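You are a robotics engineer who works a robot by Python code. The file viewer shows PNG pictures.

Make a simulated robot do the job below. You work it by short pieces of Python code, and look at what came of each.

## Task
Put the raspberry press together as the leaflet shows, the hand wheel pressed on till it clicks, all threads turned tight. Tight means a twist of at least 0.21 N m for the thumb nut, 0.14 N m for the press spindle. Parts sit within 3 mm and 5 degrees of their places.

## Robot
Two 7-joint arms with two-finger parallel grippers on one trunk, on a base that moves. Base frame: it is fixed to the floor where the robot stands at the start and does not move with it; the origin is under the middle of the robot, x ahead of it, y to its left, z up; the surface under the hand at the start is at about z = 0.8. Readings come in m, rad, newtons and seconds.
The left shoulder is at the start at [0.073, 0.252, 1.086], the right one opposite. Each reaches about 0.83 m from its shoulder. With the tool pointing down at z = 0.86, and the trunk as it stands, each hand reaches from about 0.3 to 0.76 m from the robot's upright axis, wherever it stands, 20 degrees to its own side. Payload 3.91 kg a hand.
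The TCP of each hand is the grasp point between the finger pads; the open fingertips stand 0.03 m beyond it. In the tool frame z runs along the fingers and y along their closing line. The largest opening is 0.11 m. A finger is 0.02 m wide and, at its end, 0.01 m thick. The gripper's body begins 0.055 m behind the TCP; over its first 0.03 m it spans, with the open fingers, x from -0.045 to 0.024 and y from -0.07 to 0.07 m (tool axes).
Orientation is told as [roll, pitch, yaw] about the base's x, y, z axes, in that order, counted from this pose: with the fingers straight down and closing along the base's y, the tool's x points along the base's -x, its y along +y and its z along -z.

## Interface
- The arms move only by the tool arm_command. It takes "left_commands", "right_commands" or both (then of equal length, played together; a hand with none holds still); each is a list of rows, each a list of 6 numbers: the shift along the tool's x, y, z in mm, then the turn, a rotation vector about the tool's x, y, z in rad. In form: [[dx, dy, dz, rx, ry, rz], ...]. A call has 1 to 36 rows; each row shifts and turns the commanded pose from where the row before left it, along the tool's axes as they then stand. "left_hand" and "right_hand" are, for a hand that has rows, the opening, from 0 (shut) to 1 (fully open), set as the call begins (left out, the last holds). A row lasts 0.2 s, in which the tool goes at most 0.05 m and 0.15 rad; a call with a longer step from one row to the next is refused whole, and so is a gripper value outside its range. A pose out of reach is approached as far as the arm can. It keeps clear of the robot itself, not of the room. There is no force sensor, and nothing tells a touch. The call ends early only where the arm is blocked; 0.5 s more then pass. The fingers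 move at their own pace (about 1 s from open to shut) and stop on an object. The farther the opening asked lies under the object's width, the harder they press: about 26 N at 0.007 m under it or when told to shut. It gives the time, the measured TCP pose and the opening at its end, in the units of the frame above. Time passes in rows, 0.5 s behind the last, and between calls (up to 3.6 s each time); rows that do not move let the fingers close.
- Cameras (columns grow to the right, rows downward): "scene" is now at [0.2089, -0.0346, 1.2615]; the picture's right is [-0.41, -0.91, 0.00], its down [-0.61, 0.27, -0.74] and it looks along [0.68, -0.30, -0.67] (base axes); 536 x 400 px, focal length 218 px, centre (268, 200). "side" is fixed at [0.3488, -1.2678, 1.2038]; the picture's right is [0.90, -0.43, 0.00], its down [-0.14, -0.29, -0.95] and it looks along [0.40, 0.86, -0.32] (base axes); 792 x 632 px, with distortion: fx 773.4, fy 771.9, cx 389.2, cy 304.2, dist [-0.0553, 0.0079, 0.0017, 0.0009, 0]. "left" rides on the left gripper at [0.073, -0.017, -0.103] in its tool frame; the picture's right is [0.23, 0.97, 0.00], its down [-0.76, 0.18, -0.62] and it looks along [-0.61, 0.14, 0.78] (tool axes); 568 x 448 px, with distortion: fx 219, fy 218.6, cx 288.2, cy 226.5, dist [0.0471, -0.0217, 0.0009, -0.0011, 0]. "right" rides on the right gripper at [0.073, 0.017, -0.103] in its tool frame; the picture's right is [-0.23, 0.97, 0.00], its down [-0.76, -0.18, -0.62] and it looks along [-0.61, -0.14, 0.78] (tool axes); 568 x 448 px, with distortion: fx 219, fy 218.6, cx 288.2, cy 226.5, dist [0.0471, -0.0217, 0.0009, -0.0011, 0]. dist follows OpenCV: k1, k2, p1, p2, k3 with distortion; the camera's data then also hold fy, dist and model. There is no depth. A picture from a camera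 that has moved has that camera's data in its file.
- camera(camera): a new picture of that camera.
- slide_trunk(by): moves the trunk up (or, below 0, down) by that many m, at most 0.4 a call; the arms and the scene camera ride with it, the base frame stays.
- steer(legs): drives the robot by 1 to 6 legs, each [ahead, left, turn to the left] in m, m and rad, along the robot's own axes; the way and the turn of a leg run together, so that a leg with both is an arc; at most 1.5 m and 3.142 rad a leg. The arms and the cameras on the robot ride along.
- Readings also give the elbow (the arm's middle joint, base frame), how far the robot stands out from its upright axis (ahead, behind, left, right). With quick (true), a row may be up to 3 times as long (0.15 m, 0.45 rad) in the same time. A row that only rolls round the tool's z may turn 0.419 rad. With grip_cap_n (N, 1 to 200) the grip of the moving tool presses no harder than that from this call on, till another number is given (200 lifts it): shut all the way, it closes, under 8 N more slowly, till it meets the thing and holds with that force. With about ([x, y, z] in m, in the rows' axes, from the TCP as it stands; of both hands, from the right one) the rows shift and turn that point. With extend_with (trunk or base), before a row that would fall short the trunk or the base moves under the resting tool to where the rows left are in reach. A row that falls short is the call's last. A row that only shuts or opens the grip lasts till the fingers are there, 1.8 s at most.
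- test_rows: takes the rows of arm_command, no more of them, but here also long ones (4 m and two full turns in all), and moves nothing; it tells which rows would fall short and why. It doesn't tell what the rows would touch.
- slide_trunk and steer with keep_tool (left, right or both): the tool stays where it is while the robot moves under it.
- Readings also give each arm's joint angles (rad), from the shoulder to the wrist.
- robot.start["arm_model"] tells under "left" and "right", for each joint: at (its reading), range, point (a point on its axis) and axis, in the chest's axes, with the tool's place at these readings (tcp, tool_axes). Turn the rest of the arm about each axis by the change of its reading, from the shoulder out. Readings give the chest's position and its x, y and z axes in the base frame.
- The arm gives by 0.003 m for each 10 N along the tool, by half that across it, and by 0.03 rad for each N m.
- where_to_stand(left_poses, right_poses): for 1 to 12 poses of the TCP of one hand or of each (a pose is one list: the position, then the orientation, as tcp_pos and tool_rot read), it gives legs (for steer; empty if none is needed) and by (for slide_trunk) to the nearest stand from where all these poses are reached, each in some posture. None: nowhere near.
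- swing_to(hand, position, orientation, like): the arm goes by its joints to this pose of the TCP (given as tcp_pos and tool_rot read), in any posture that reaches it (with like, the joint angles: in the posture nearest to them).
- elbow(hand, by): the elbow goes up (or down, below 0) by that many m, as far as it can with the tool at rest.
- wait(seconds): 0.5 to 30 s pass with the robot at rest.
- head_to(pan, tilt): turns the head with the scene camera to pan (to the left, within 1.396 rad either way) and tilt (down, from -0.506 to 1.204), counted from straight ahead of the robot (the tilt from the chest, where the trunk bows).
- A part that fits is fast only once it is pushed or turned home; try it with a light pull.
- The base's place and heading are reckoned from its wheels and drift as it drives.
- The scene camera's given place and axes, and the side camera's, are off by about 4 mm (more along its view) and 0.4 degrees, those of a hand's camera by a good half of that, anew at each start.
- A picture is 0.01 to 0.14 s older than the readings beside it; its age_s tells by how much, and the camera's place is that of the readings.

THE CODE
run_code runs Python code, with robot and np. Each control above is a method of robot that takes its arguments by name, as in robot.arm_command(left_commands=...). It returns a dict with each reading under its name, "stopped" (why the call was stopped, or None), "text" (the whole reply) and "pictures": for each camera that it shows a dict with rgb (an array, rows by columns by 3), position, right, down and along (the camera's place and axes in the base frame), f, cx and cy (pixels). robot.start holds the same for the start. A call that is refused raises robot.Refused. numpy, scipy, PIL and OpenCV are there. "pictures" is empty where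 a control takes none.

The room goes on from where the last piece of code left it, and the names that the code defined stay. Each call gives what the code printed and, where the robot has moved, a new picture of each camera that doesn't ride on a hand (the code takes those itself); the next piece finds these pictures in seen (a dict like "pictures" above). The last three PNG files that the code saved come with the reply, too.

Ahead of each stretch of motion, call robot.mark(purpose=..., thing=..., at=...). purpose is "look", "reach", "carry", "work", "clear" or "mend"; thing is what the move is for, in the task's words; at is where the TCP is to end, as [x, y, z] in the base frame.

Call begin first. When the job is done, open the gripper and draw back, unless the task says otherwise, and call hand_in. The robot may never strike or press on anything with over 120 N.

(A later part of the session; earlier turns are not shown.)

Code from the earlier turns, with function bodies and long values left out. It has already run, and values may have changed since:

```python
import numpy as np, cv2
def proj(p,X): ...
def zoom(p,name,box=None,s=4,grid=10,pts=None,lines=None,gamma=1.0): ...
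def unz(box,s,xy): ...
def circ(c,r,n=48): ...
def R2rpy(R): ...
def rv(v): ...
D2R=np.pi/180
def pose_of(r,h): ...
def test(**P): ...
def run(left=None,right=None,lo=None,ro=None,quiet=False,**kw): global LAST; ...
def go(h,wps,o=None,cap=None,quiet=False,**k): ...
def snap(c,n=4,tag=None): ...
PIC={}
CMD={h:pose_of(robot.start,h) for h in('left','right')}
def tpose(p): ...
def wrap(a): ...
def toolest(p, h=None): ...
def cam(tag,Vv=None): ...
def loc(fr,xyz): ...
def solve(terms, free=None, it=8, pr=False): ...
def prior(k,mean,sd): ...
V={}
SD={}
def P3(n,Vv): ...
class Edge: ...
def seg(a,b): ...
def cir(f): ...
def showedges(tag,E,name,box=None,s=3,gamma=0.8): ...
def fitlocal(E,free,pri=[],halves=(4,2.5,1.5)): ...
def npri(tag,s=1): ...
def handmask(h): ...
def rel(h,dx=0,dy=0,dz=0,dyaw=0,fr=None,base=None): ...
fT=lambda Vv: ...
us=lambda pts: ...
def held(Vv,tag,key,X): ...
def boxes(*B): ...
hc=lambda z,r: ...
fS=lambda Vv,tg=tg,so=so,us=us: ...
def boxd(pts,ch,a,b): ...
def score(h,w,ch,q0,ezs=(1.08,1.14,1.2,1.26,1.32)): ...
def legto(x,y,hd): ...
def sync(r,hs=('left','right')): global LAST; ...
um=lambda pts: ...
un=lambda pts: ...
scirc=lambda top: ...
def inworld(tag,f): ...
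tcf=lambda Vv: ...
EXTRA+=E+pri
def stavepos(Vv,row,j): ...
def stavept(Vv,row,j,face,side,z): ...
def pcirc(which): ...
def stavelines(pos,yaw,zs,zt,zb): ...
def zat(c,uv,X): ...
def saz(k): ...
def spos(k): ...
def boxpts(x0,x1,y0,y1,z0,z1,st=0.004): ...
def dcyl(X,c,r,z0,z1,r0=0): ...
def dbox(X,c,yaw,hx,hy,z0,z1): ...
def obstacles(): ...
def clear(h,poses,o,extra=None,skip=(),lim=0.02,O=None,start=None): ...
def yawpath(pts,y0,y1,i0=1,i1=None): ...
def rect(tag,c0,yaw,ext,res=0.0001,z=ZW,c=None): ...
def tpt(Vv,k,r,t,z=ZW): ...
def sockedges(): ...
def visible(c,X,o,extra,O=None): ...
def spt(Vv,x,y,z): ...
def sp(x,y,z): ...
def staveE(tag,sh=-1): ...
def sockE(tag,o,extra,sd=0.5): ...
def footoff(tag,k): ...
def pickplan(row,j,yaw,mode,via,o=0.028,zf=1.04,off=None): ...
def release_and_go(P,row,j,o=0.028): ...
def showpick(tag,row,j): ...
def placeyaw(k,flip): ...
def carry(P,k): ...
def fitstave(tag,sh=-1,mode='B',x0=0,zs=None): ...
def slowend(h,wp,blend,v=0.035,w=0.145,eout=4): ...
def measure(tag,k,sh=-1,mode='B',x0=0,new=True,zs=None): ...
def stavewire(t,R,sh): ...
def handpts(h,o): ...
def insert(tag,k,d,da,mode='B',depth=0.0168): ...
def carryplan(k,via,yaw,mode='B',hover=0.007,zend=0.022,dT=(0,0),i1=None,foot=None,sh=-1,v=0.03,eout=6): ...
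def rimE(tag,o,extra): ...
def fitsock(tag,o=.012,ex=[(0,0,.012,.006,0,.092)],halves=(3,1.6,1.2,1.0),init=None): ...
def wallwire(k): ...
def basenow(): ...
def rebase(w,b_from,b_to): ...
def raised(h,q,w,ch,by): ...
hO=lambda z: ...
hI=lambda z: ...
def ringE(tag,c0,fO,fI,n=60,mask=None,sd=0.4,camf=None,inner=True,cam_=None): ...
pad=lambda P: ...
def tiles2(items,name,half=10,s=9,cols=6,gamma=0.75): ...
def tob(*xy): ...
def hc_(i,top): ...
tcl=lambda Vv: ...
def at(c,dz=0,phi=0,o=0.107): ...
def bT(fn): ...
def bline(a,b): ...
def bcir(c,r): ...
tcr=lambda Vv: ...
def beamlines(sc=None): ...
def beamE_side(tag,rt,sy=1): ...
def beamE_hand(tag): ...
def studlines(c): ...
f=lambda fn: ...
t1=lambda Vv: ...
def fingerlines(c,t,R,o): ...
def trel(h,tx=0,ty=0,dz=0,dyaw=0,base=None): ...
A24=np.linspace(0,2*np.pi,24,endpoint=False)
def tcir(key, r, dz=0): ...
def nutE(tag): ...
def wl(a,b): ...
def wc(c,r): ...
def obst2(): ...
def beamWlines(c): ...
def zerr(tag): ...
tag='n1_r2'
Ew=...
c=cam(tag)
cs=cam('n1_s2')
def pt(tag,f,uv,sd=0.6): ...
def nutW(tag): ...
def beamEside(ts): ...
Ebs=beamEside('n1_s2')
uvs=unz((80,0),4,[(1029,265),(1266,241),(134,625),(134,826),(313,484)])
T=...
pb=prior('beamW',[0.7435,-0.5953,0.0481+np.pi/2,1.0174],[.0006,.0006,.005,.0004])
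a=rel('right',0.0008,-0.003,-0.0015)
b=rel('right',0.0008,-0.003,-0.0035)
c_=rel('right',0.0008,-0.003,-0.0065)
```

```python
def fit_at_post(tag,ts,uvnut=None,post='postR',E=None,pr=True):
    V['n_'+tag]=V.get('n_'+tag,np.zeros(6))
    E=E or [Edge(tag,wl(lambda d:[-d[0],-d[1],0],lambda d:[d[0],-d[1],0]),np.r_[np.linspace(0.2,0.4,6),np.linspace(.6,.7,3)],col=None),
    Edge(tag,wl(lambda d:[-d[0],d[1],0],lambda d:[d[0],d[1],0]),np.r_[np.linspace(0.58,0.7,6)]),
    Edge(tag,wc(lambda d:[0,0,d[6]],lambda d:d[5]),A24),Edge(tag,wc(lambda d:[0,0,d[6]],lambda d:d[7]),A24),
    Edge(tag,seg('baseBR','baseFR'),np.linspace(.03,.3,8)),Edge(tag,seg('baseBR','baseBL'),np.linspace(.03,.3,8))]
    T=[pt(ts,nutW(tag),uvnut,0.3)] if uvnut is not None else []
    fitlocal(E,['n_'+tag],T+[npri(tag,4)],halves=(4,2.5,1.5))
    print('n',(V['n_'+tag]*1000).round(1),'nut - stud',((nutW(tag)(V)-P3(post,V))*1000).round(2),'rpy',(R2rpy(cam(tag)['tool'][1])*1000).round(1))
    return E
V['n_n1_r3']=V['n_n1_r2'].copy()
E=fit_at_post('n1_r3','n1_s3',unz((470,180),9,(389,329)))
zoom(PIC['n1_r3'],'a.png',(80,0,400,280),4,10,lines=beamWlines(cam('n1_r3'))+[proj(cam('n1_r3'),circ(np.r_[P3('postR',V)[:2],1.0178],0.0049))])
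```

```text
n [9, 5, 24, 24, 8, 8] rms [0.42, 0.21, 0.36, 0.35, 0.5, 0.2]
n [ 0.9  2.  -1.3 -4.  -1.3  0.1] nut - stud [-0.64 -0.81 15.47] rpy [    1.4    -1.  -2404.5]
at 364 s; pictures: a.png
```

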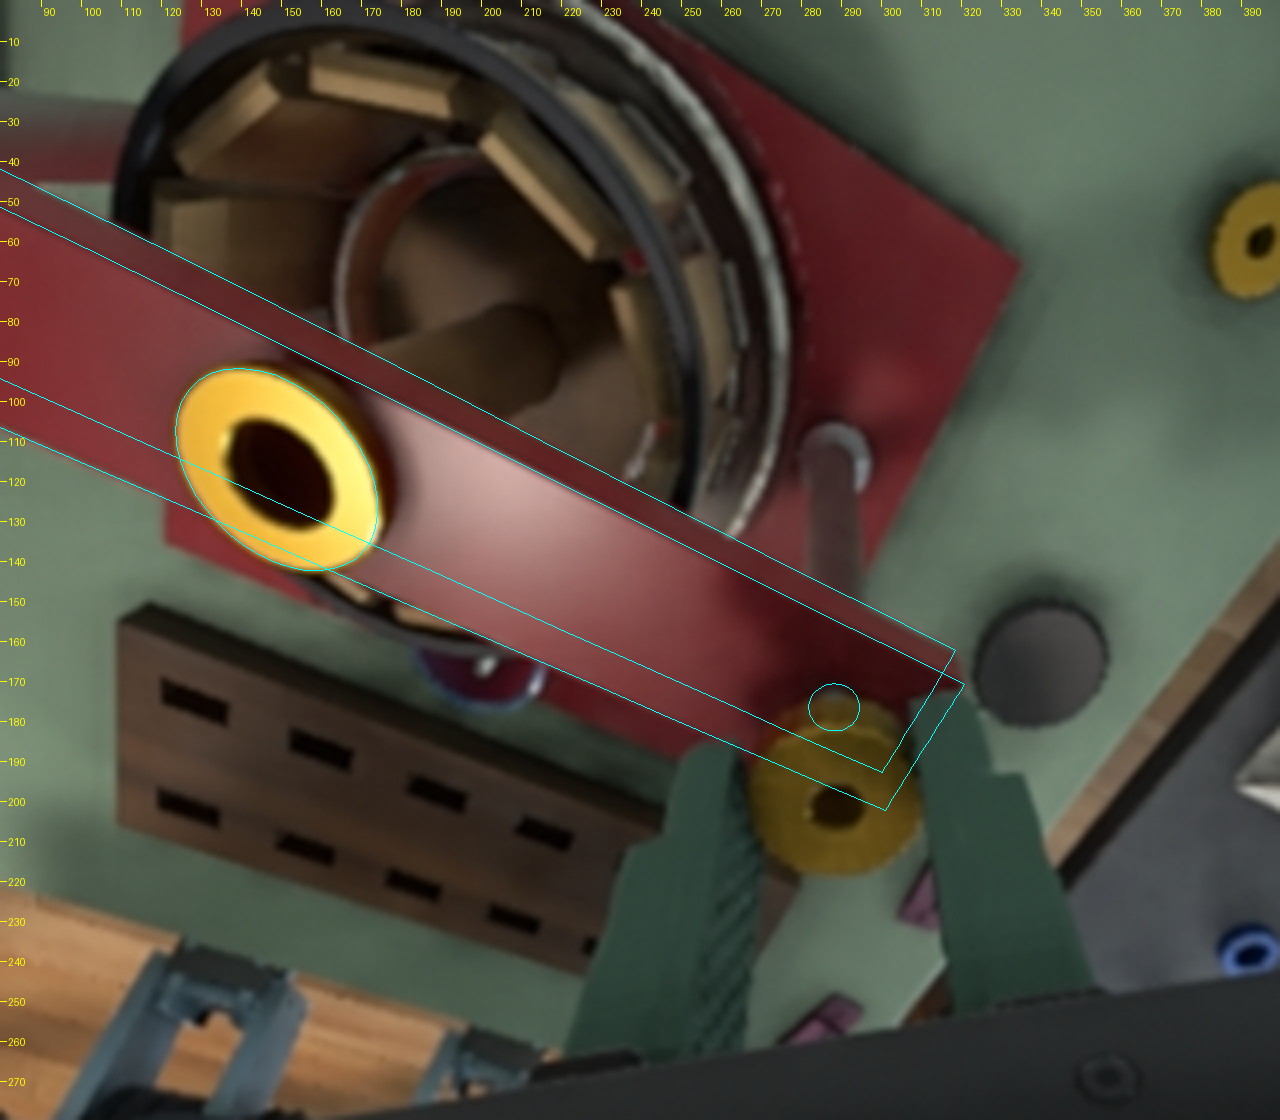

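```python
def turnposes(h,dyaw,dz=0,dxy=(0,0),step=0.40,base=None,ease=True,nfix=2):
    p0=(CMD[h] if base is None else base).copy(); tot=abs(dyaw)*D2R
    n=max(1,int(np.ceil(tot/step+(1.0 if ease else 0))))
    w=np.ones(n)
    if ease and n>2: w[0]=w[-1]=0.5
    f=np.cumsum(w)/w.sum(); out=[]
    for i,x in enumerate(f):
        p=p0.copy(); p[5]+=dyaw*D2R*x; p[2]+=dz*x; p[:2]+=np.array(dxy)*min(1,(i+1)/nfix); out.append(p)
    return np.array(out)
Pt=turnposes('right',-90,dz=0.0015,dxy=(0.0005,0.0006),step=0.3)
Pt[:,2]=CMD['right'][2]+0.0015
print(test(right=Pt))
robot.mark(purpose='work',thing='thumb nut',at=[float(x) for x in Pt[-1][:3]])
try:
    r=run(right=Pt)
except robot.Refused as e:
    print('refused',e); r=run(right=Pt,quick=True)
snap('right',tag='n1_r4');snap('side',tag='n1_s4')
print((zerr('n1_r4')*1000).round(1))
zoom(PIC['n1_r4'],'a.png',(200,100,380,260),6,10,gamma=0.6)
zoom(PIC['n1_s4'],'b.png',(470,180,560,290),9,10,gamma=0.7)
```

```text
right 7 every row is in reach
None
right tcp [ 0.7484 -0.6885  1.0691] rpy [  0.     0.   131.78] err mm [ 0.8 -0.7  1. ] mrad [-0.  0.  2.] open 0.0284 q [ 2.33  0.5  -1.96  1.62  1.92 -1.38 -1.23] elb [0.5765, -0.9412, 1.3068]
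t 366.0 stopped None base [0.2243, -0.5732, 0.054] chest [0.2529, -0.57, 1.2029] 0.351
[-0.2  0.1 -0.  -1.3  0.1  0.9]
at 366 s; pictures: scene, side, a.png, b.png
```

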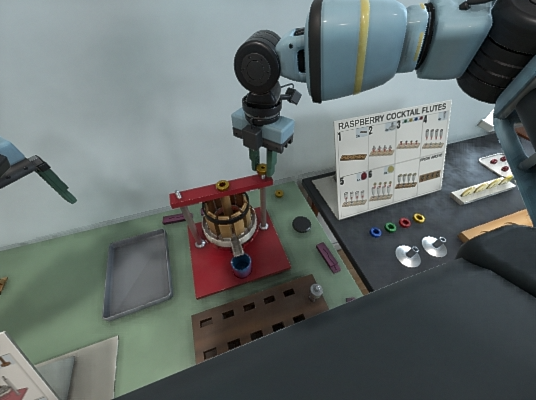

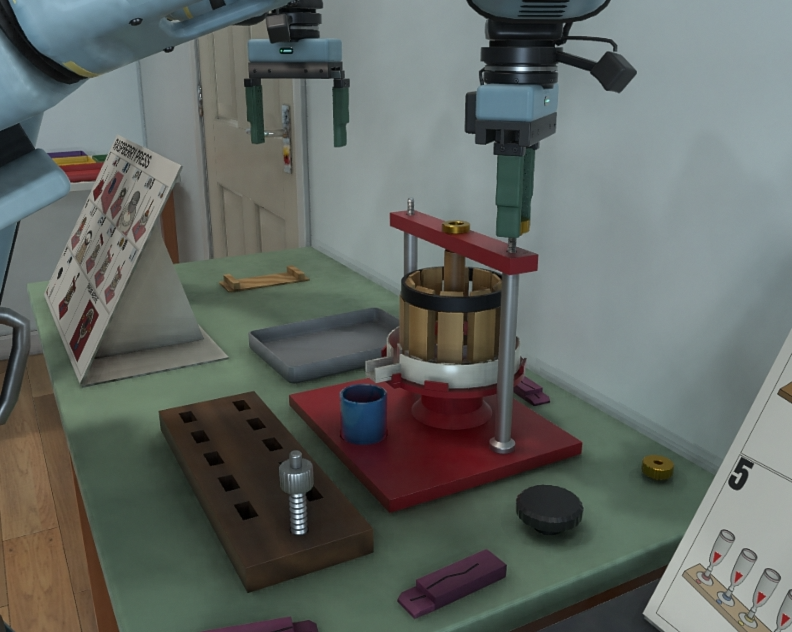

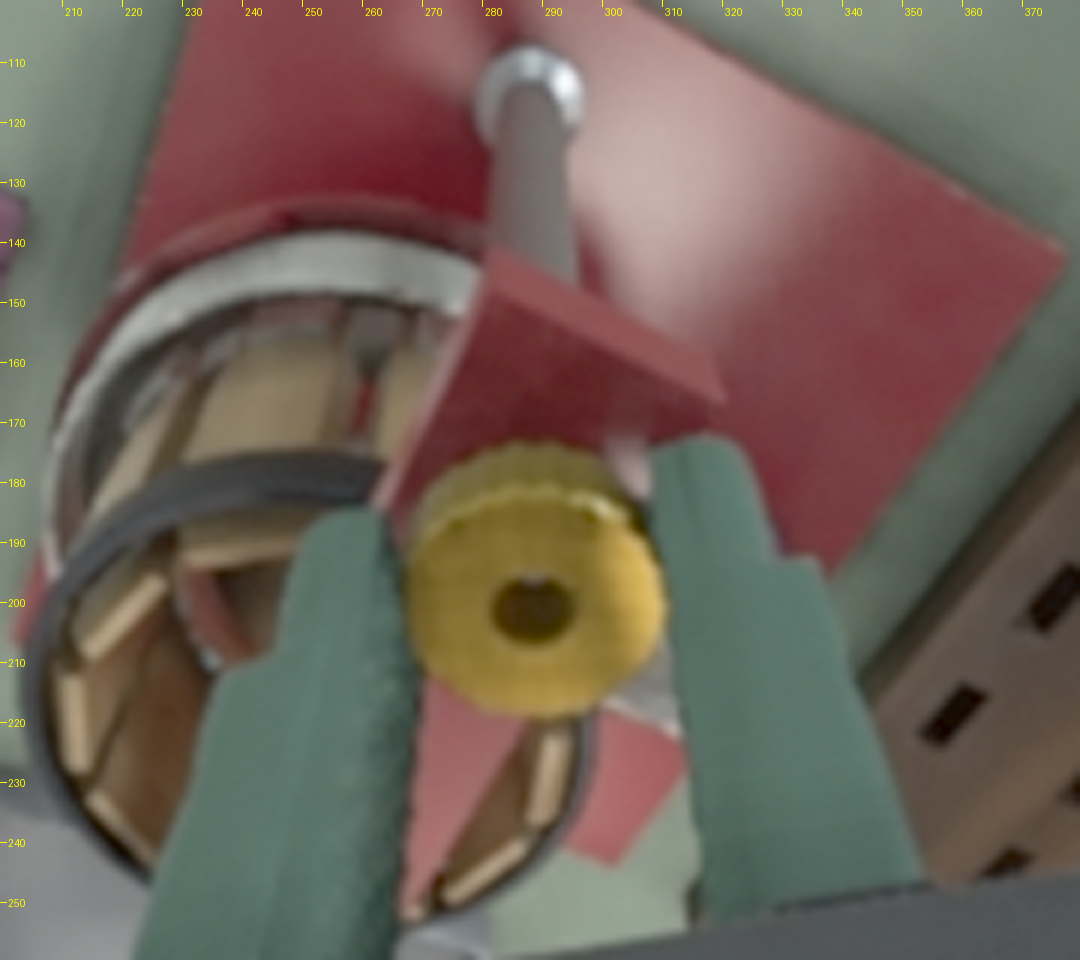

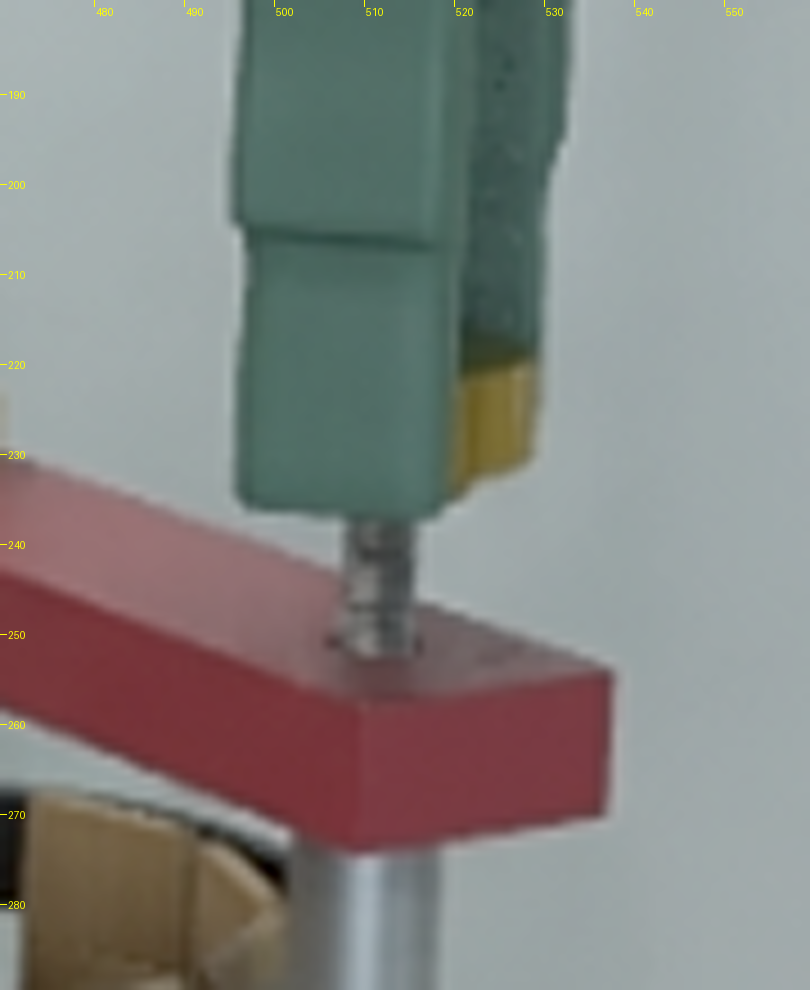

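```python
from matplotlib.path import Path as _P
```

```text
Traceback (most recent call last):
  File "code184", line 2, in <module>
    from matplotlib.path import Path as _P
ModuleNotFoundError: No module named 'matplotlib'
at 366 s; pictures: none, as the robot has not moved
```

```python
src='''
def toolmask(o,held=None):
    M=np.zeros((448,568),np.uint8); c=tcr(V)
    def hull(X): cv2.fillConvexPoly(M,cv2.convexHull(np.round(proj(c,np.array(X))).astype(np.int32)),1)
    for s in(-1,1):
        hull([[x,s*(o/2+y),z] for x in(-.0105,.0105) for y in(0,.011) for z in(.0305,0)])
        hull([[x,s*(o/2+y),z] for x in(-.0115,.0115) for y in(0,.015) for z in(.005,-.05)])
    for r_,z0,z1 in (held or []): hull(np.r_[circ([0,0,z0],r_),circ([0,0,z1],r_)])
    M=cv2.dilate(M,np.ones((9,9),np.uint8)); hm=handmask('right')
    return lambda uv:hm(uv)&(M[np.clip(np.round(uv[:,1]).astype(int),0,447),np.clip(np.round(uv[:,0]).astype(int),0,567)]==0)
def hidden(c,X,what):
    o=c['position']; S=o+(X[:,None]-o)*np.linspace(0.15,0.985,120)[None,:,None]; h=np.zeros(S.shape[:2],bool); pr=V['press']
    cyl=lambda xy,r,z0,z1:(np.linalg.norm(S[...,:2]-xy,axis=2)<r)&(S[...,2]>z0)&(S[...,2]<z1)
    if 'basket' in what:
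        h|=cyl(pr[:2],0.083,0.86,0.905)|cyl(pr[:2],0.063,0.86,0.972)|cyl(loc(pr,[-0.1085,0,0])[:2],0.035,0.82,0.9)
        for n in('postL','postR'): h|=cyl(P3(n,V)[:2],0.013,0.82,1.0)
    if 'beam' in what:
        Y=(S-np.r_[V['beamW'][:2],1.0096])@rv([0,0,V['beamW'][2]]); h|=(np.abs(Y)<[0.118,0.02,0.01]).all(2)
    if 'bush' in what: h|=cyl(pr[:2],0.017,1.0,1.027)
    if 'stud' in what:
        for n in('postL','postR'): h|=cyl(P3(n,V)[:2],0.007,1.0,1.038)
    for xy,r,z0,z1 in EXTRA: h|=cyl(xy,r,z0,z1)
    return h.any(1)
def pressE(tag,held=None,bush=True):
    V.setdefault('n_'+tag,np.zeros(6)); c=cam(tag); mk=toolmask(PIC[tag]['state']['right_opening'],held); E=[]
    def add(fn,ts,what,**k):
        X=fn(V,ts); front=((X-c['position'])@c['along'])/np.linalg.norm(X-c['position'],axis=1)>0.55
        ok=front&~hidden(c,X,what); uv=proj(c,X); ok&=mk(uv)&(uv[:,0]>6)&(uv[:,0]<560)&(uv[:,1]>6)
        if ok.sum()>=2: E.append(Edge(tag,fn,ts[ok],**k))
    B=V['beamW']; cl=(c['position']-np.r_[B[:2],0])@rv([0,0,B[2]]); d=V['bd2']
    for sy in(-1,1):
        z=1 if sy*cl[1]>d[1] else 0
        add(wl(lambda d,sy=sy,z=z:[-d[0],sy*d[1],-z*d[2]],lambda d,sy=sy,z=z:[d[0],sy*d[1],-z*d[2]]),np.linspace(.015,.985,50),('bush','stud'))
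    for sx in(-1,1):
        z=1 if sx*cl[0]>d[0] else 0
        add(wl(lambda d,sx=sx,z=z:[sx*d[0],-d[1],-z*d[2]],lambda d,sx=sx,z=z:[sx*d[0],d[1],-z*d[2]]),np.linspace(.1,.9,9),('bush','stud'))
    if bush: add(wc(lambda d:[0,0,d[6]],lambda d:d[5]),A24,('stud',)); add(wc(lambda d:[0,0,d[6]],lambda d:d[7]),A24,('stud',))
    for a,b in(('baseFL','baseFR'),('baseFR','baseBR'),('baseBR','baseBL'),('baseBL','baseFL')): add(seg(a,b),np.linspace(.03,.97,24),('basket','beam'),sd=0.7)
    return E
def fitpress(tag,held=None,T=(),init=None,bush=True,post=None,show=None):
    V['n_'+tag]=np.zeros(6) if init is None else np.array(init,float)
    for k in range(2):
        E=pressE(tag,held,bush)
        for hf in ((4,2.5) if k==0 else (2,1.5)):
            for e in E: e.find(hf)
            solve(E+list(T)+[npri(tag,3)],free=['n_'+tag],it=4)
    t,R=cam(tag)['tool']; cm=PIC[tag]['cmd']['right']; rp=R2rpy(R)
    print(tag,'pos',t.round(4),'-cmd',((t-cm[:3])*1000).round(1),'rot',(wrap(rp-cm[3:])*1000).round(1),'sd',(SD['n_'+tag]*1000).round(1),'rms',round(float(np.sqrt(np.mean(np.concatenate([e.res() for e in E])**2))),2))
    if post is not None:
        p=P3(post,V) if isinstance(post,str) else post; print('   axis at the tips - target',((t+R@[0,0,0.026]-p)*1000).round(2)[:2])
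    if show: showedges(tag,E,show,(60,0,520,290),2.5)
    return t,R
'''
open('lib7.py','w').write(src); exec(src); EXTRA=[]
NUT=[(0.015,0.0185,0.031)]
for t in('n1_r2','n1_r3'): fitpress(t,NUT,init=V['n_'+t].copy(),post='postR')
fitpress('n1_r4',NUT,post='postR',show='a.png')
```

```text
n1_r2 pos [ 0.7475 -0.6868  1.0731] -cmd [ 1.1 -1.4  0. ] rot [ 1.  -4.8  7. ] sd [0.4 0.3 0.6 2.2 1.6 2.1] rms 0.42
   axis at the tips - target [-0.66  2.93]
n1_r3 pos [ 0.7474 -0.6907  1.0704] -cmd [ 0.2 -2.2  3.8] rot [-0.5 -0.3  9.9] sd [0.4 0.3 0.6 2.3 1.5 2. ] rms 0.38
   axis at the tips - target [-0.69 -0.84]
n1_r4 pos [ 0.7485 -0.6905  1.0678] -cmd [ 0.8 -2.6 -0.3] rot [ 0.7 -1.7  7.4] sd [0.3 0.4 1.  2.4 1.8 2.6] rms 0.56
   axis at the tips - target [ 0.38 -0.6 ]
at 366 s; pictures: a.png
```

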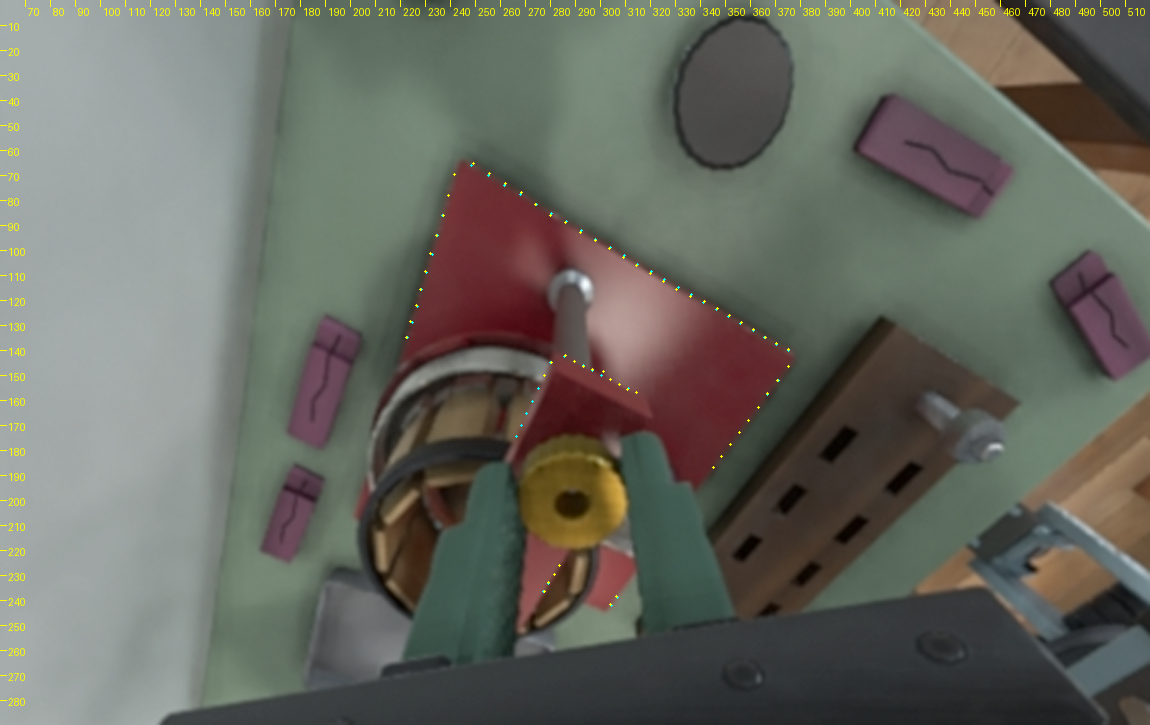

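```python
Pt=turnposes('right',-235,dz=-0.0035,dxy=(-0.0002,0.0003),step=0.40)
Pt[:,2]=CMD['right'][2]-0.0015-0.0025*np.linspace(0,1,len(Pt))
test(right=Pt)
robot.mark(purpose='work',thing='thumb nut',at=[float(x) for x in Pt[-1][:3]])
r=run(right=Pt); print([l for l in r['text'].split('\n') if 'allow' in l])
snap('right',tag='n1_r5');snap('side',tag='n1_s5')
print((zerr('n1_r5')*1000).round(1))
fitpress('n1_r5',NUT,post='postR',show='a.png')
zoom(PIC['n1_s5'],'b.png',(470,180,560,290),9,10,gamma=0.7)
```

```text
right 12 every row is in reach
right tcp [ 0.7469 -0.6862  1.0663] rpy [   0.11    0.29 -103.3 ] err mm [-0.5  1.3  2.2] mrad [2. 5. 0.] open 0.0284 q [ 2.52  0.4  -2.26  1.63  2.14 -1.17  2.77] elb [0.5625, -0.9126, 1.3571]
t 368.8 stopped None base [0.2244, -0.5732, 0.054] chest [0.2534, -0.5698, 1.2027] 0.351
["right joints allow a turn about the tool's z of: [0.349, -5.934]"]
[-0.3  1.1  0.8  2.   6.6  2.2]
n1_r5 pos [ 0.7478 -0.6894  1.0645] -cmd [ 0.4 -1.9  0.4] rot [ 3.   5.4 10.5] sd [0.3 0.2 0.7 2.3 1.5 2.2] rms 0.59
   axis at the tips - target [-0.11  0.56]
at 369 s; pictures: scene, side, a.png, b.png
```

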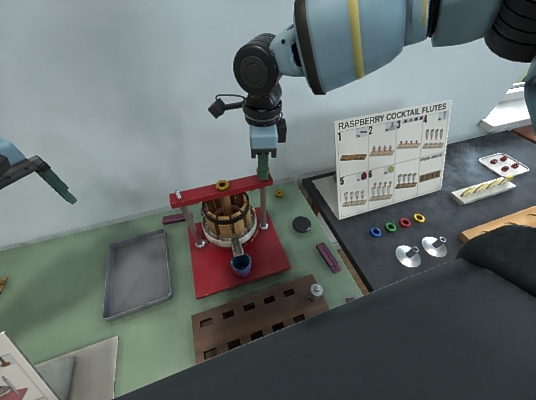

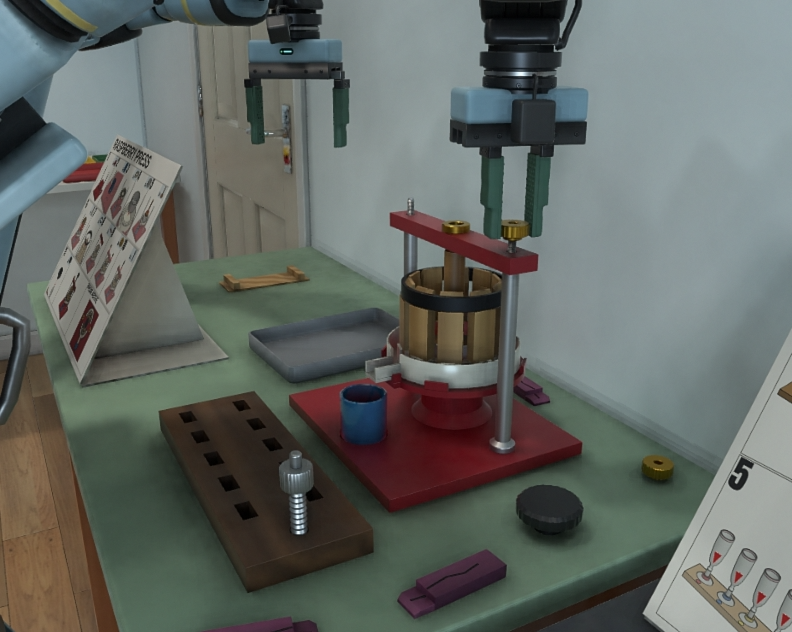

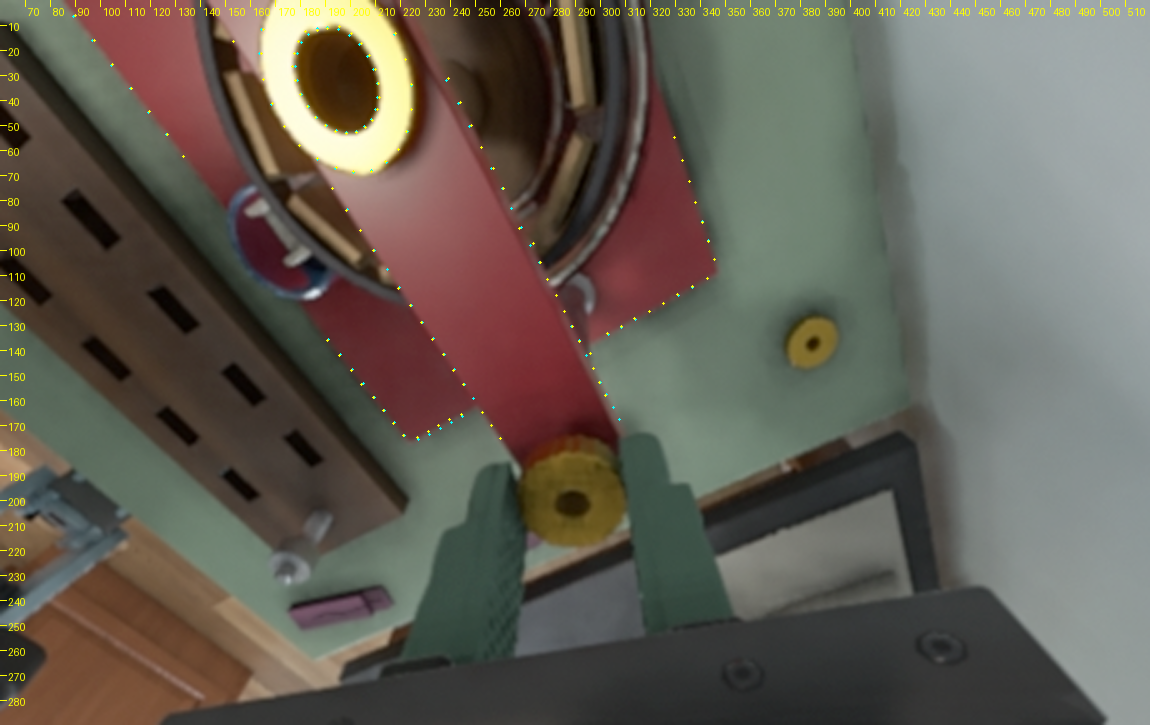

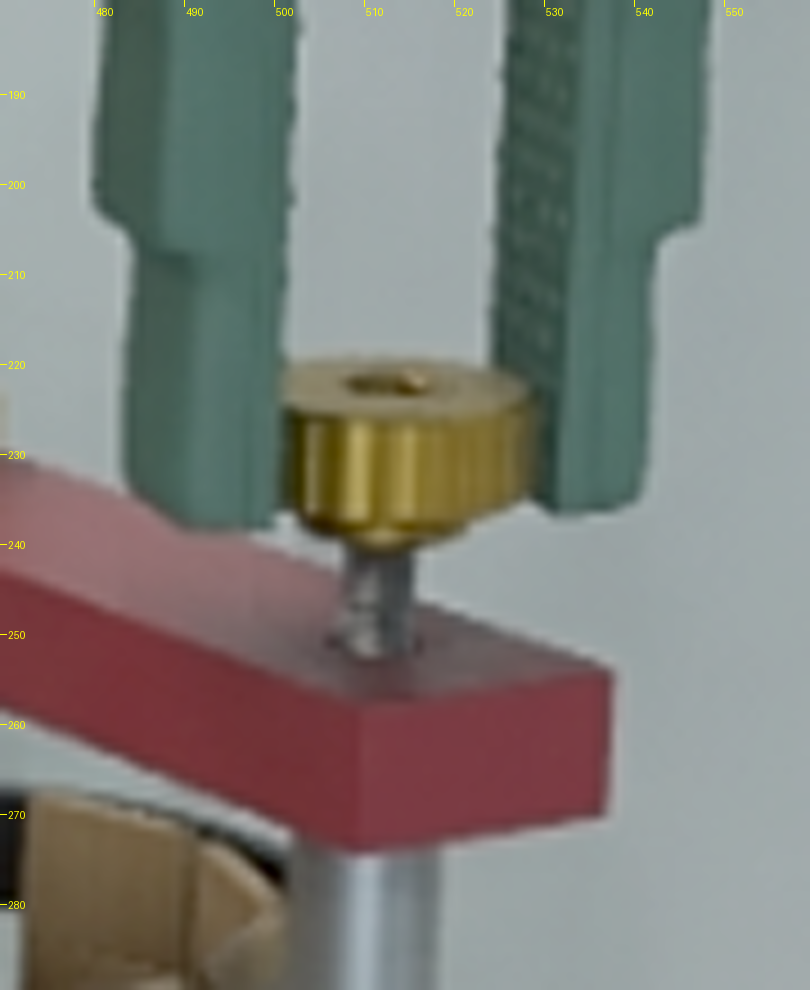

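```python
b=rel('right',0,-0.0004,-0.0035,-4)
robot.mark(purpose='work',thing='thumb nut',at=[float(x) for x in b[:3]])
r=go('right',[b],n=2)
snap('right',tag='n1_r6');snap('side',tag='n1_s6')
print((zerr('n1_r6')*1000).round(1))
fitpress('n1_r6',NUT,post='postR')
zoom(PIC['n1_s6'],'b.png',(470,180,560,290),9,10,gamma=0.7)
```

```text
right tcp [ 0.7457 -0.6863  1.0616] rpy [  -0.17    0.06 -106.97] err mm [-1.7  1.6  1. ] mrad [-3.  1.  6.] open 0.0284 q [ 2.52  0.39 -2.27  1.63  2.15 -1.16  2.83] elb [0.5663, -0.912, 1.358]
t 369.6 stopped None base [0.2243, -0.5732, 0.054] chest [0.2533, -0.5699, 1.2027] 0.351
[-1.1  1.7  0.5 -3.2  2.2  6.7]
n1_r6 pos [ 0.7483 -0.6892  1.0611] -cmd [ 0.8 -1.2  0.5] rot [-1.5  1.2 12.9] sd [0.2 0.2 0.6 2.1 1.4 2.1] rms 0.47
   axis at the tips - target [0.18 0.71]
at 370 s; pictures: scene, side, b.png
```

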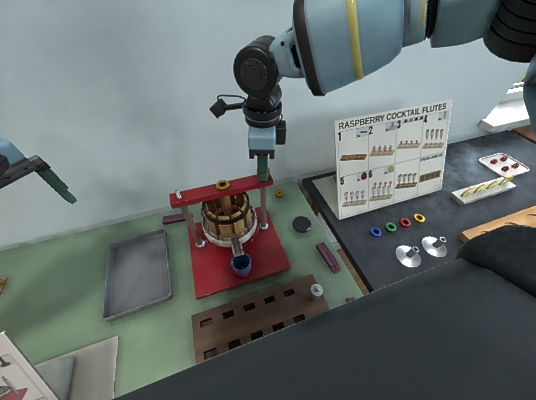

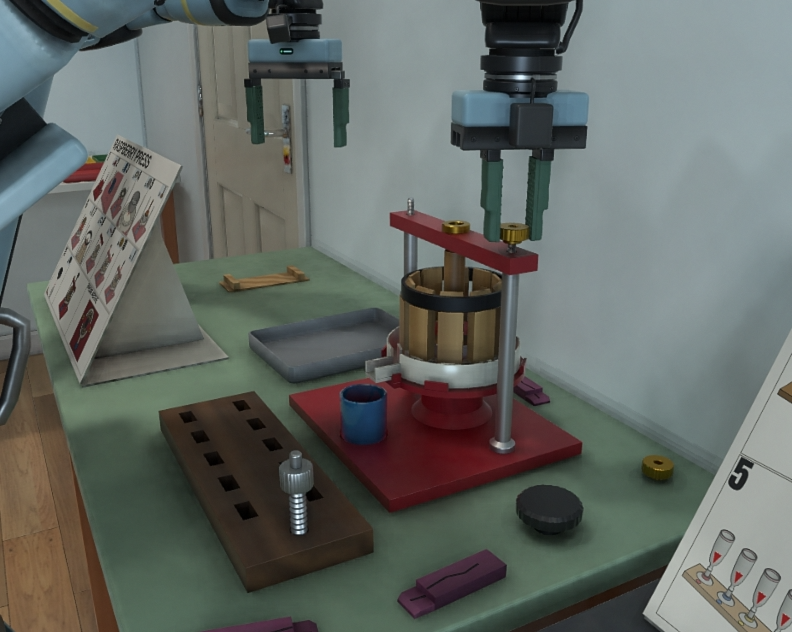

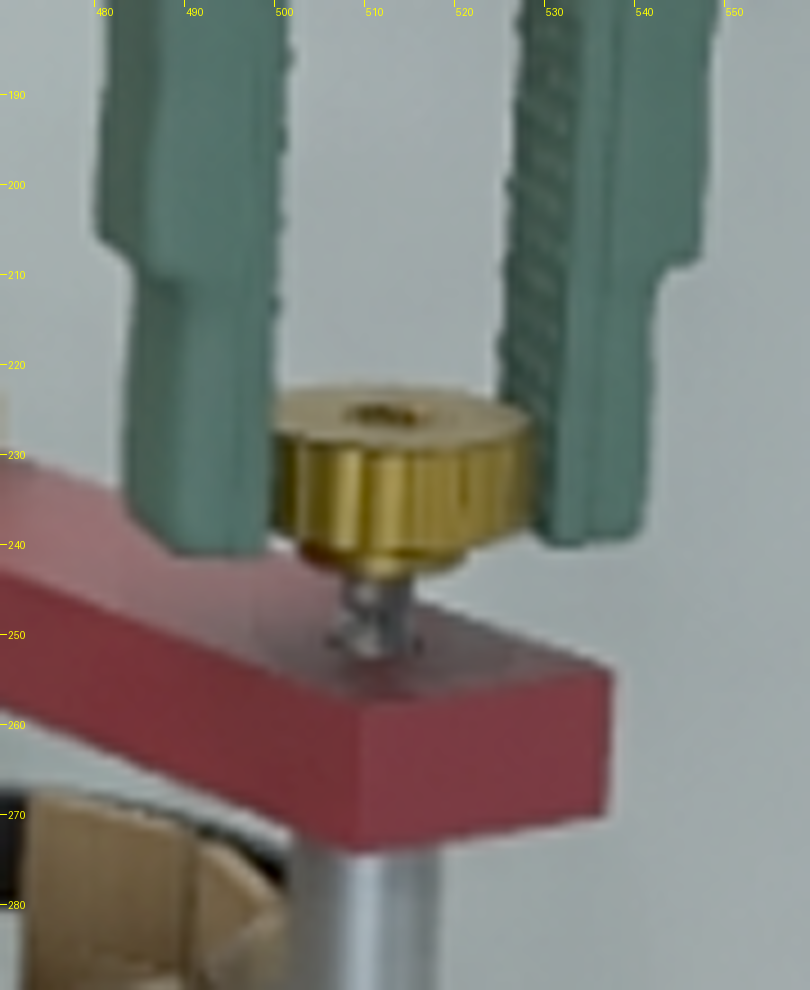

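```python
Pt=turnposes('right',329,dz=-0.006,dxy=(0,0),step=0.41)
test(right=Pt)
robot.mark(purpose='work',thing='thumb nut',at=[float(x) for x in Pt[-1][:3]])
r=run(right=Pt); print([l for l in r['text'].split('\n') if 'allow' in l])
snap('right',tag='n1_r7');snap('side',tag='n1_s7')
print((zerr('n1_r7')*1000).round(1))
fitpress('n1_r7',NUT,post='postR')
zoom(PIC['n1_s7'],'b.png',(470,180,560,290),9,10,gamma=0.7)
zoom(PIC['n1_r7'],'a.png',(235,140,345,250),8,10,gamma=0.6)
```

```text
right 16 every row is in reach
right tcp [ 0.7473 -0.6881  1.0557] rpy [  -0.23    0.06 -139.06] err mm [-0.1 -0.2  1.1] mrad [ -4.   1. -13.] open 0.0287 q [ 2.16  0.55 -1.73  1.64  1.77 -1.52 -2.74] elb [0.5896, -0.9491, 1.2585]
t 373.3 stopped None base [0.2243, -0.5732, 0.054] chest [0.2546, -0.5702, 1.2004] 0.357
["right joints allow a turn about the tool's z of: [6.109, -0.175]"]
[ -0.5  -0.5   0.4  -4.2   1.1 -12.1]
n1_r7 pos [ 0.7479 -0.6901  1.0554] -cmd [ 0.4 -2.2  0.8] rot [-2.8  0.2 -6.8] sd [0.4 0.3 0.5 2.1 1.8 2. ] rms 0.37
   axis at the tips - target [-0.24 -0.22]
at 373 s; pictures: scene, side, b.png, a.png
```

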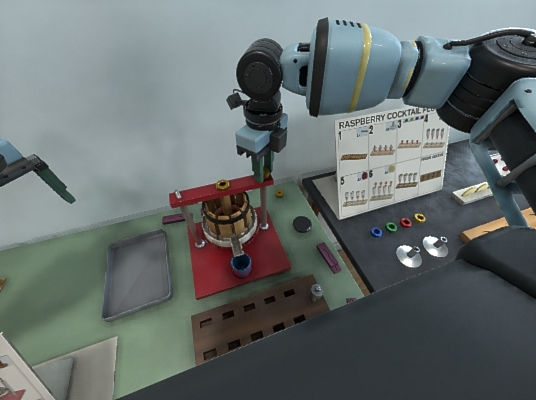

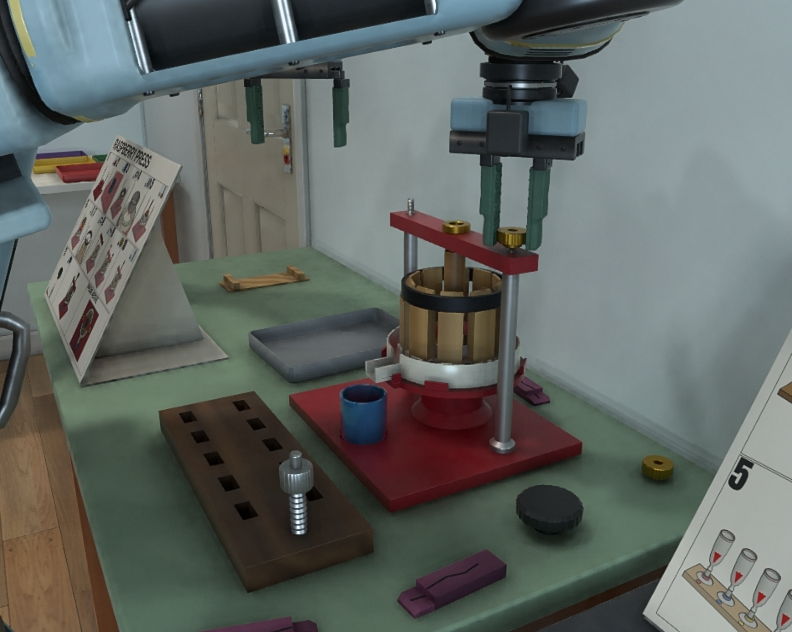

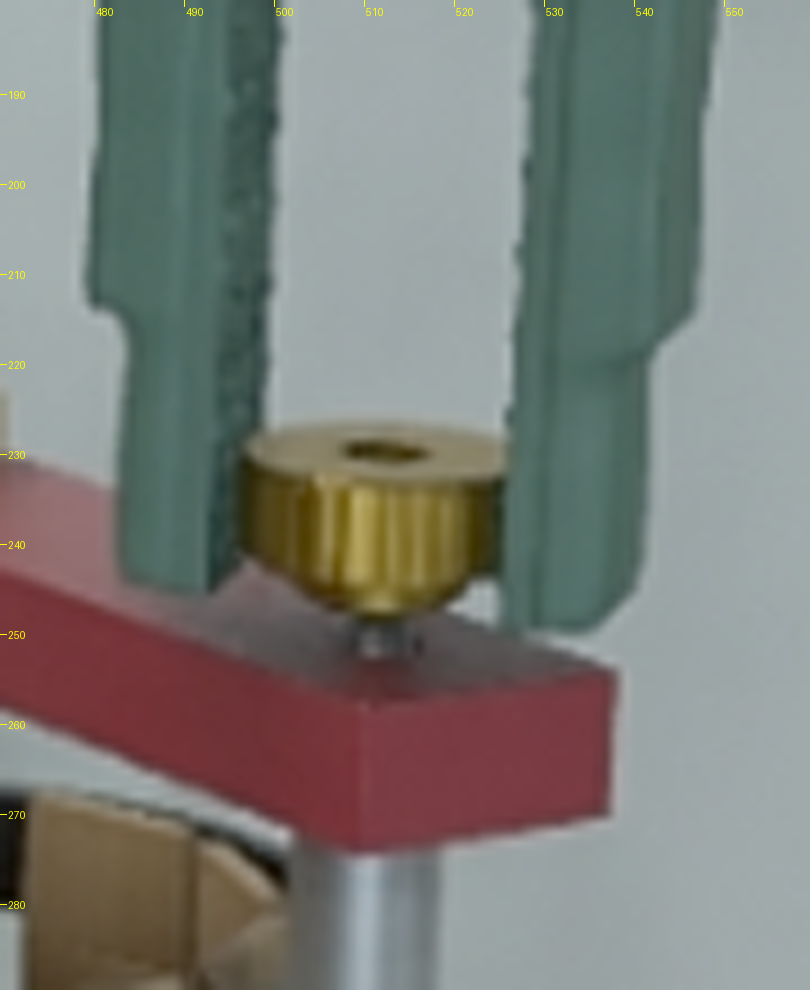

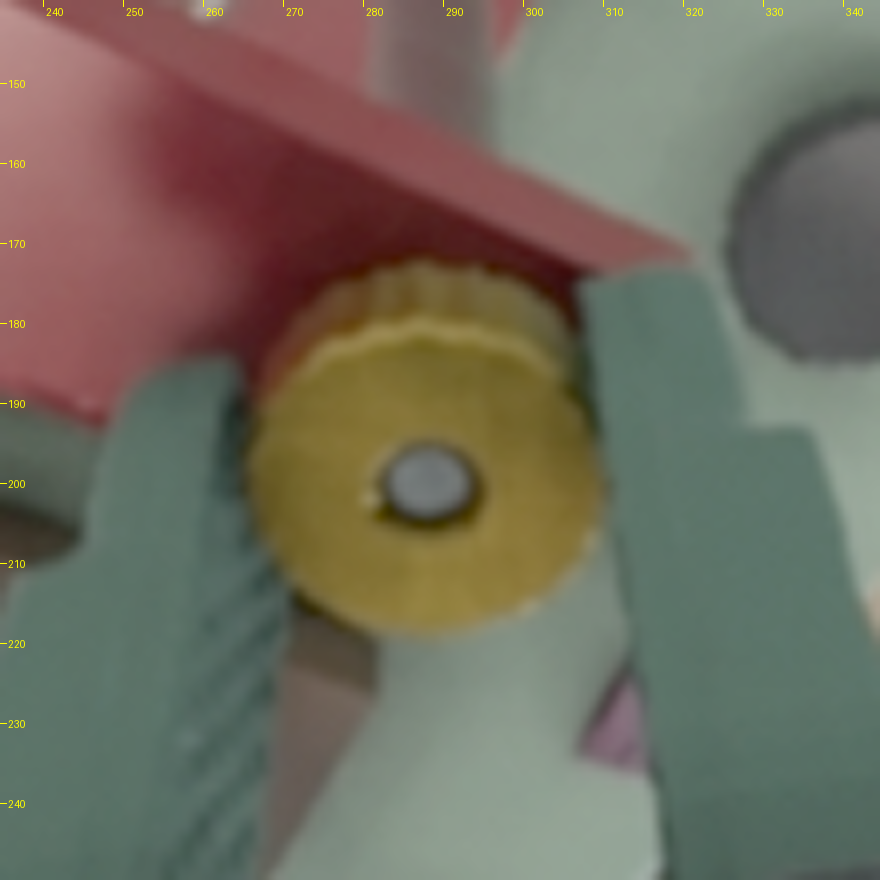

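```python
Pt=turnposes('right',-150,dz=-0.0008,step=0.40)
robot.mark(purpose='work',thing='thumb nut',at=[float(x) for x in Pt[-1][:3]])
r=run(right=Pt)
snap('right',tag='n1_r8');snap('side',tag='n1_s8')
print((zerr('n1_r8')*1000).round(1))
fitpress('n1_r8',NUT,post='postR')
zoom(PIC['n1_s8'],'b.png',(470,180,560,290),9,10,gamma=0.7)
zoom(PIC['n1_r8'],'a.png',(235,140,345,250),8,10,gamma=0.6)
```

```text
right tcp [ 0.7468 -0.6863  1.0546] rpy [-0.23 -0.23 71.51] err mm [-0.6  1.6  0.8] mrad [-4. -4. -3.] open 0.0286 q [ 2.26  0.52 -1.9   1.63  1.86 -1.4  -0.15] elb [0.5846, -0.9437, 1.2881]
t 375.3 stopped None base [0.2244, -0.5732, 0.054] chest [0.2521, -0.5691, 1.2029] 0.35
[-0.   2.1  0.7 -4.  -3.4 -2.2]
n1_r8 pos [ 0.7485 -0.6882  1.0544] -cmd [ 1.1 -0.3  0.6] rot [-2.  -3.5  6. ] sd [0.3 0.3 0.8 1.7 1.8 2.5] rms 0.49
   axis at the tips - target [0.54 1.71]
at 375 s; pictures: scene, side, b.png, a.png
```

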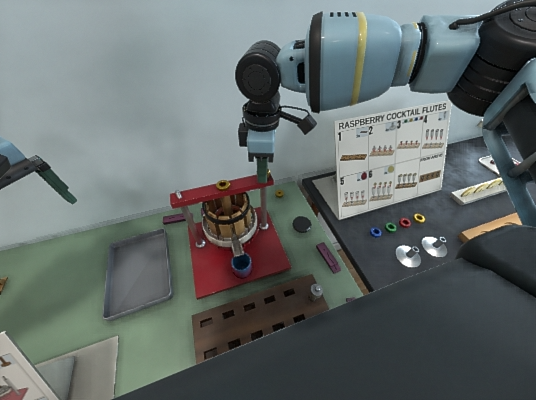

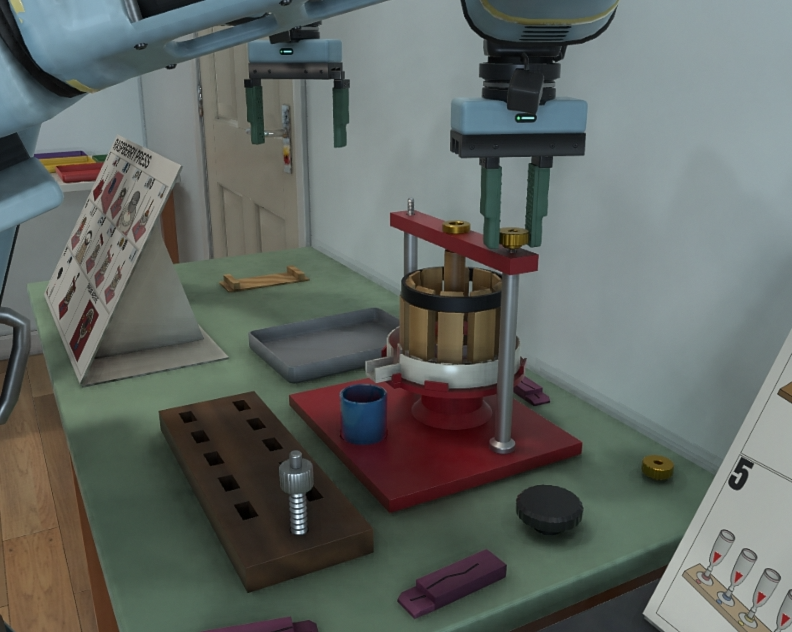

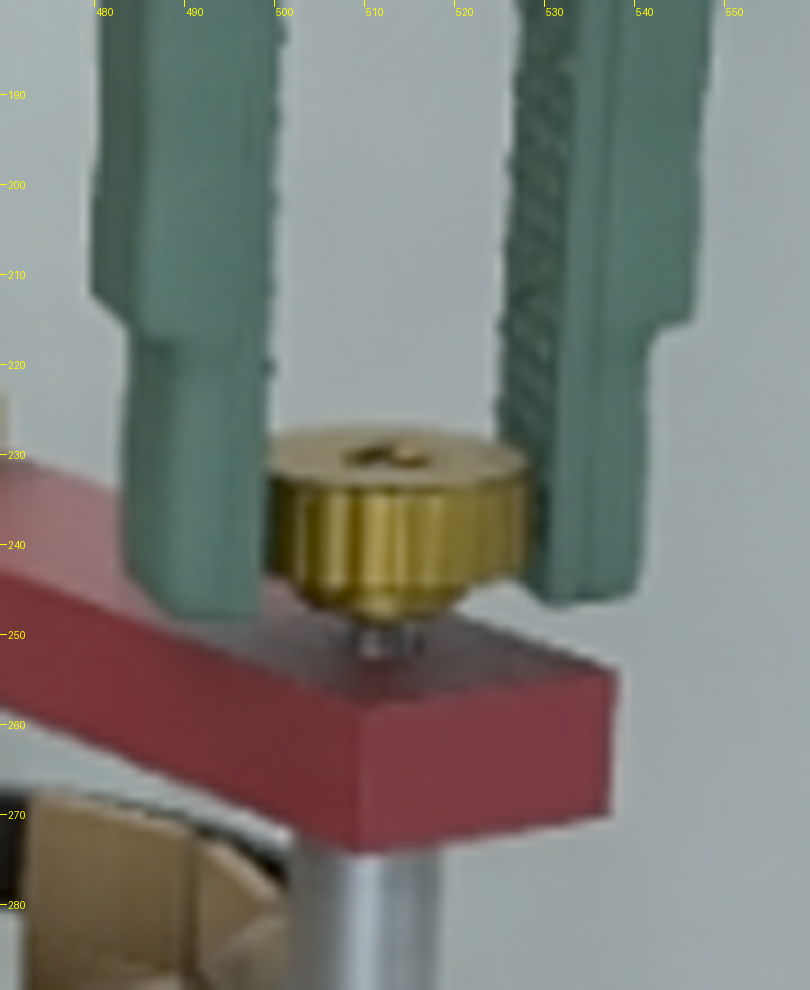

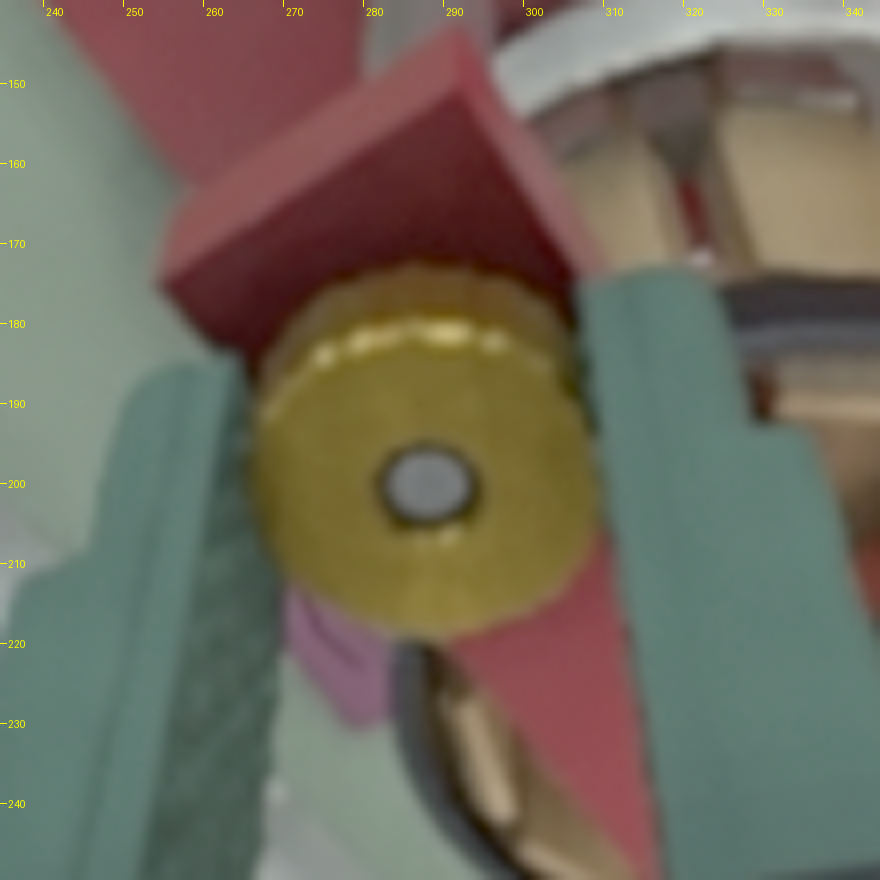

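```python
def nutz(ts,post,z0,show=None):
    p=P3(post,V); V['nz']=np.array([p[0],p[1],z0]); cs=cam(ts); az=np.arctan2(*(p-cs['position'])[[1,0]])
    ci=lambda r,dz:cir(lambda Vv:(Vv['nz']+[0,0,dz],r))
    E=[Edge(ts,ci(0.0143,0),az+np.linspace(-.7,.7,9),minc=2),Edge(ts,ci(0.0143,0),az+np.pi+np.linspace(-.7,.7,9),minc=2)]
    for hf in(2,1.5,1.2):
        for e in E: e.find(hf)
        solve(E+[prior('nz',[p[0],p[1],z0],[1e-5,1e-5,.01])],free=['nz'],it=3)
    if show:
        u=proj(cs,V['nz']); showedges(ts,E,show,(u[0]-35,u[1]-25,u[0]+35,u[1]+45),12)
    return V['nz'][2]
for ts,z in(('n1_s3',1.0512),('n1_s5',1.0453),('n1_s6',1.042),('n1_s7',1.038),('n1_s8',1.0374)): print(ts,round(nutz(ts,'postR',z,'b.png'),5))
def nut_in_hand(tag,ztop):
    t,R=cam(tag)['tool']; z=t[2]-ztop; V['nutT'][:3]=[0,0,z]
    E=[Edge(tag,tcir('nutT',lambda Vv:Vv['nutT'][3]),np.linspace(2.2,4.1,12),camf=tcr),Edge(tag,tcir('nutT',lambda Vv:Vv['nutT'][3],dz=0.011),np.linspace(-.8,.8,8),camf=tcr)]
    for hf in(4,2.5,1.5):
        for e in E: e.find(hf)
        solve(E+[prior('nutT',[0,0,z,0.0146,0.004],[.003,.001,1e-5,.0001,1e-5])],free=['nutT'],it=3)
    print('nut in hand',(V['nutT']*1000).round(2)); return E
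E=nut_in_hand('n1_r8',V['nz'][2]); showedges('n1_r8',E,'a.png',(255,165,325,230),12)
```

```text
n1_s3 1.05058
n1_s5 1.04493
n1_s6 1.04203
n1_s7 1.03818
n1_s8 1.03777
nut in hand [ 1.13 -0.01 16.59 14.6   4.  ]
at 375 s; pictures: b.png, a.png
```

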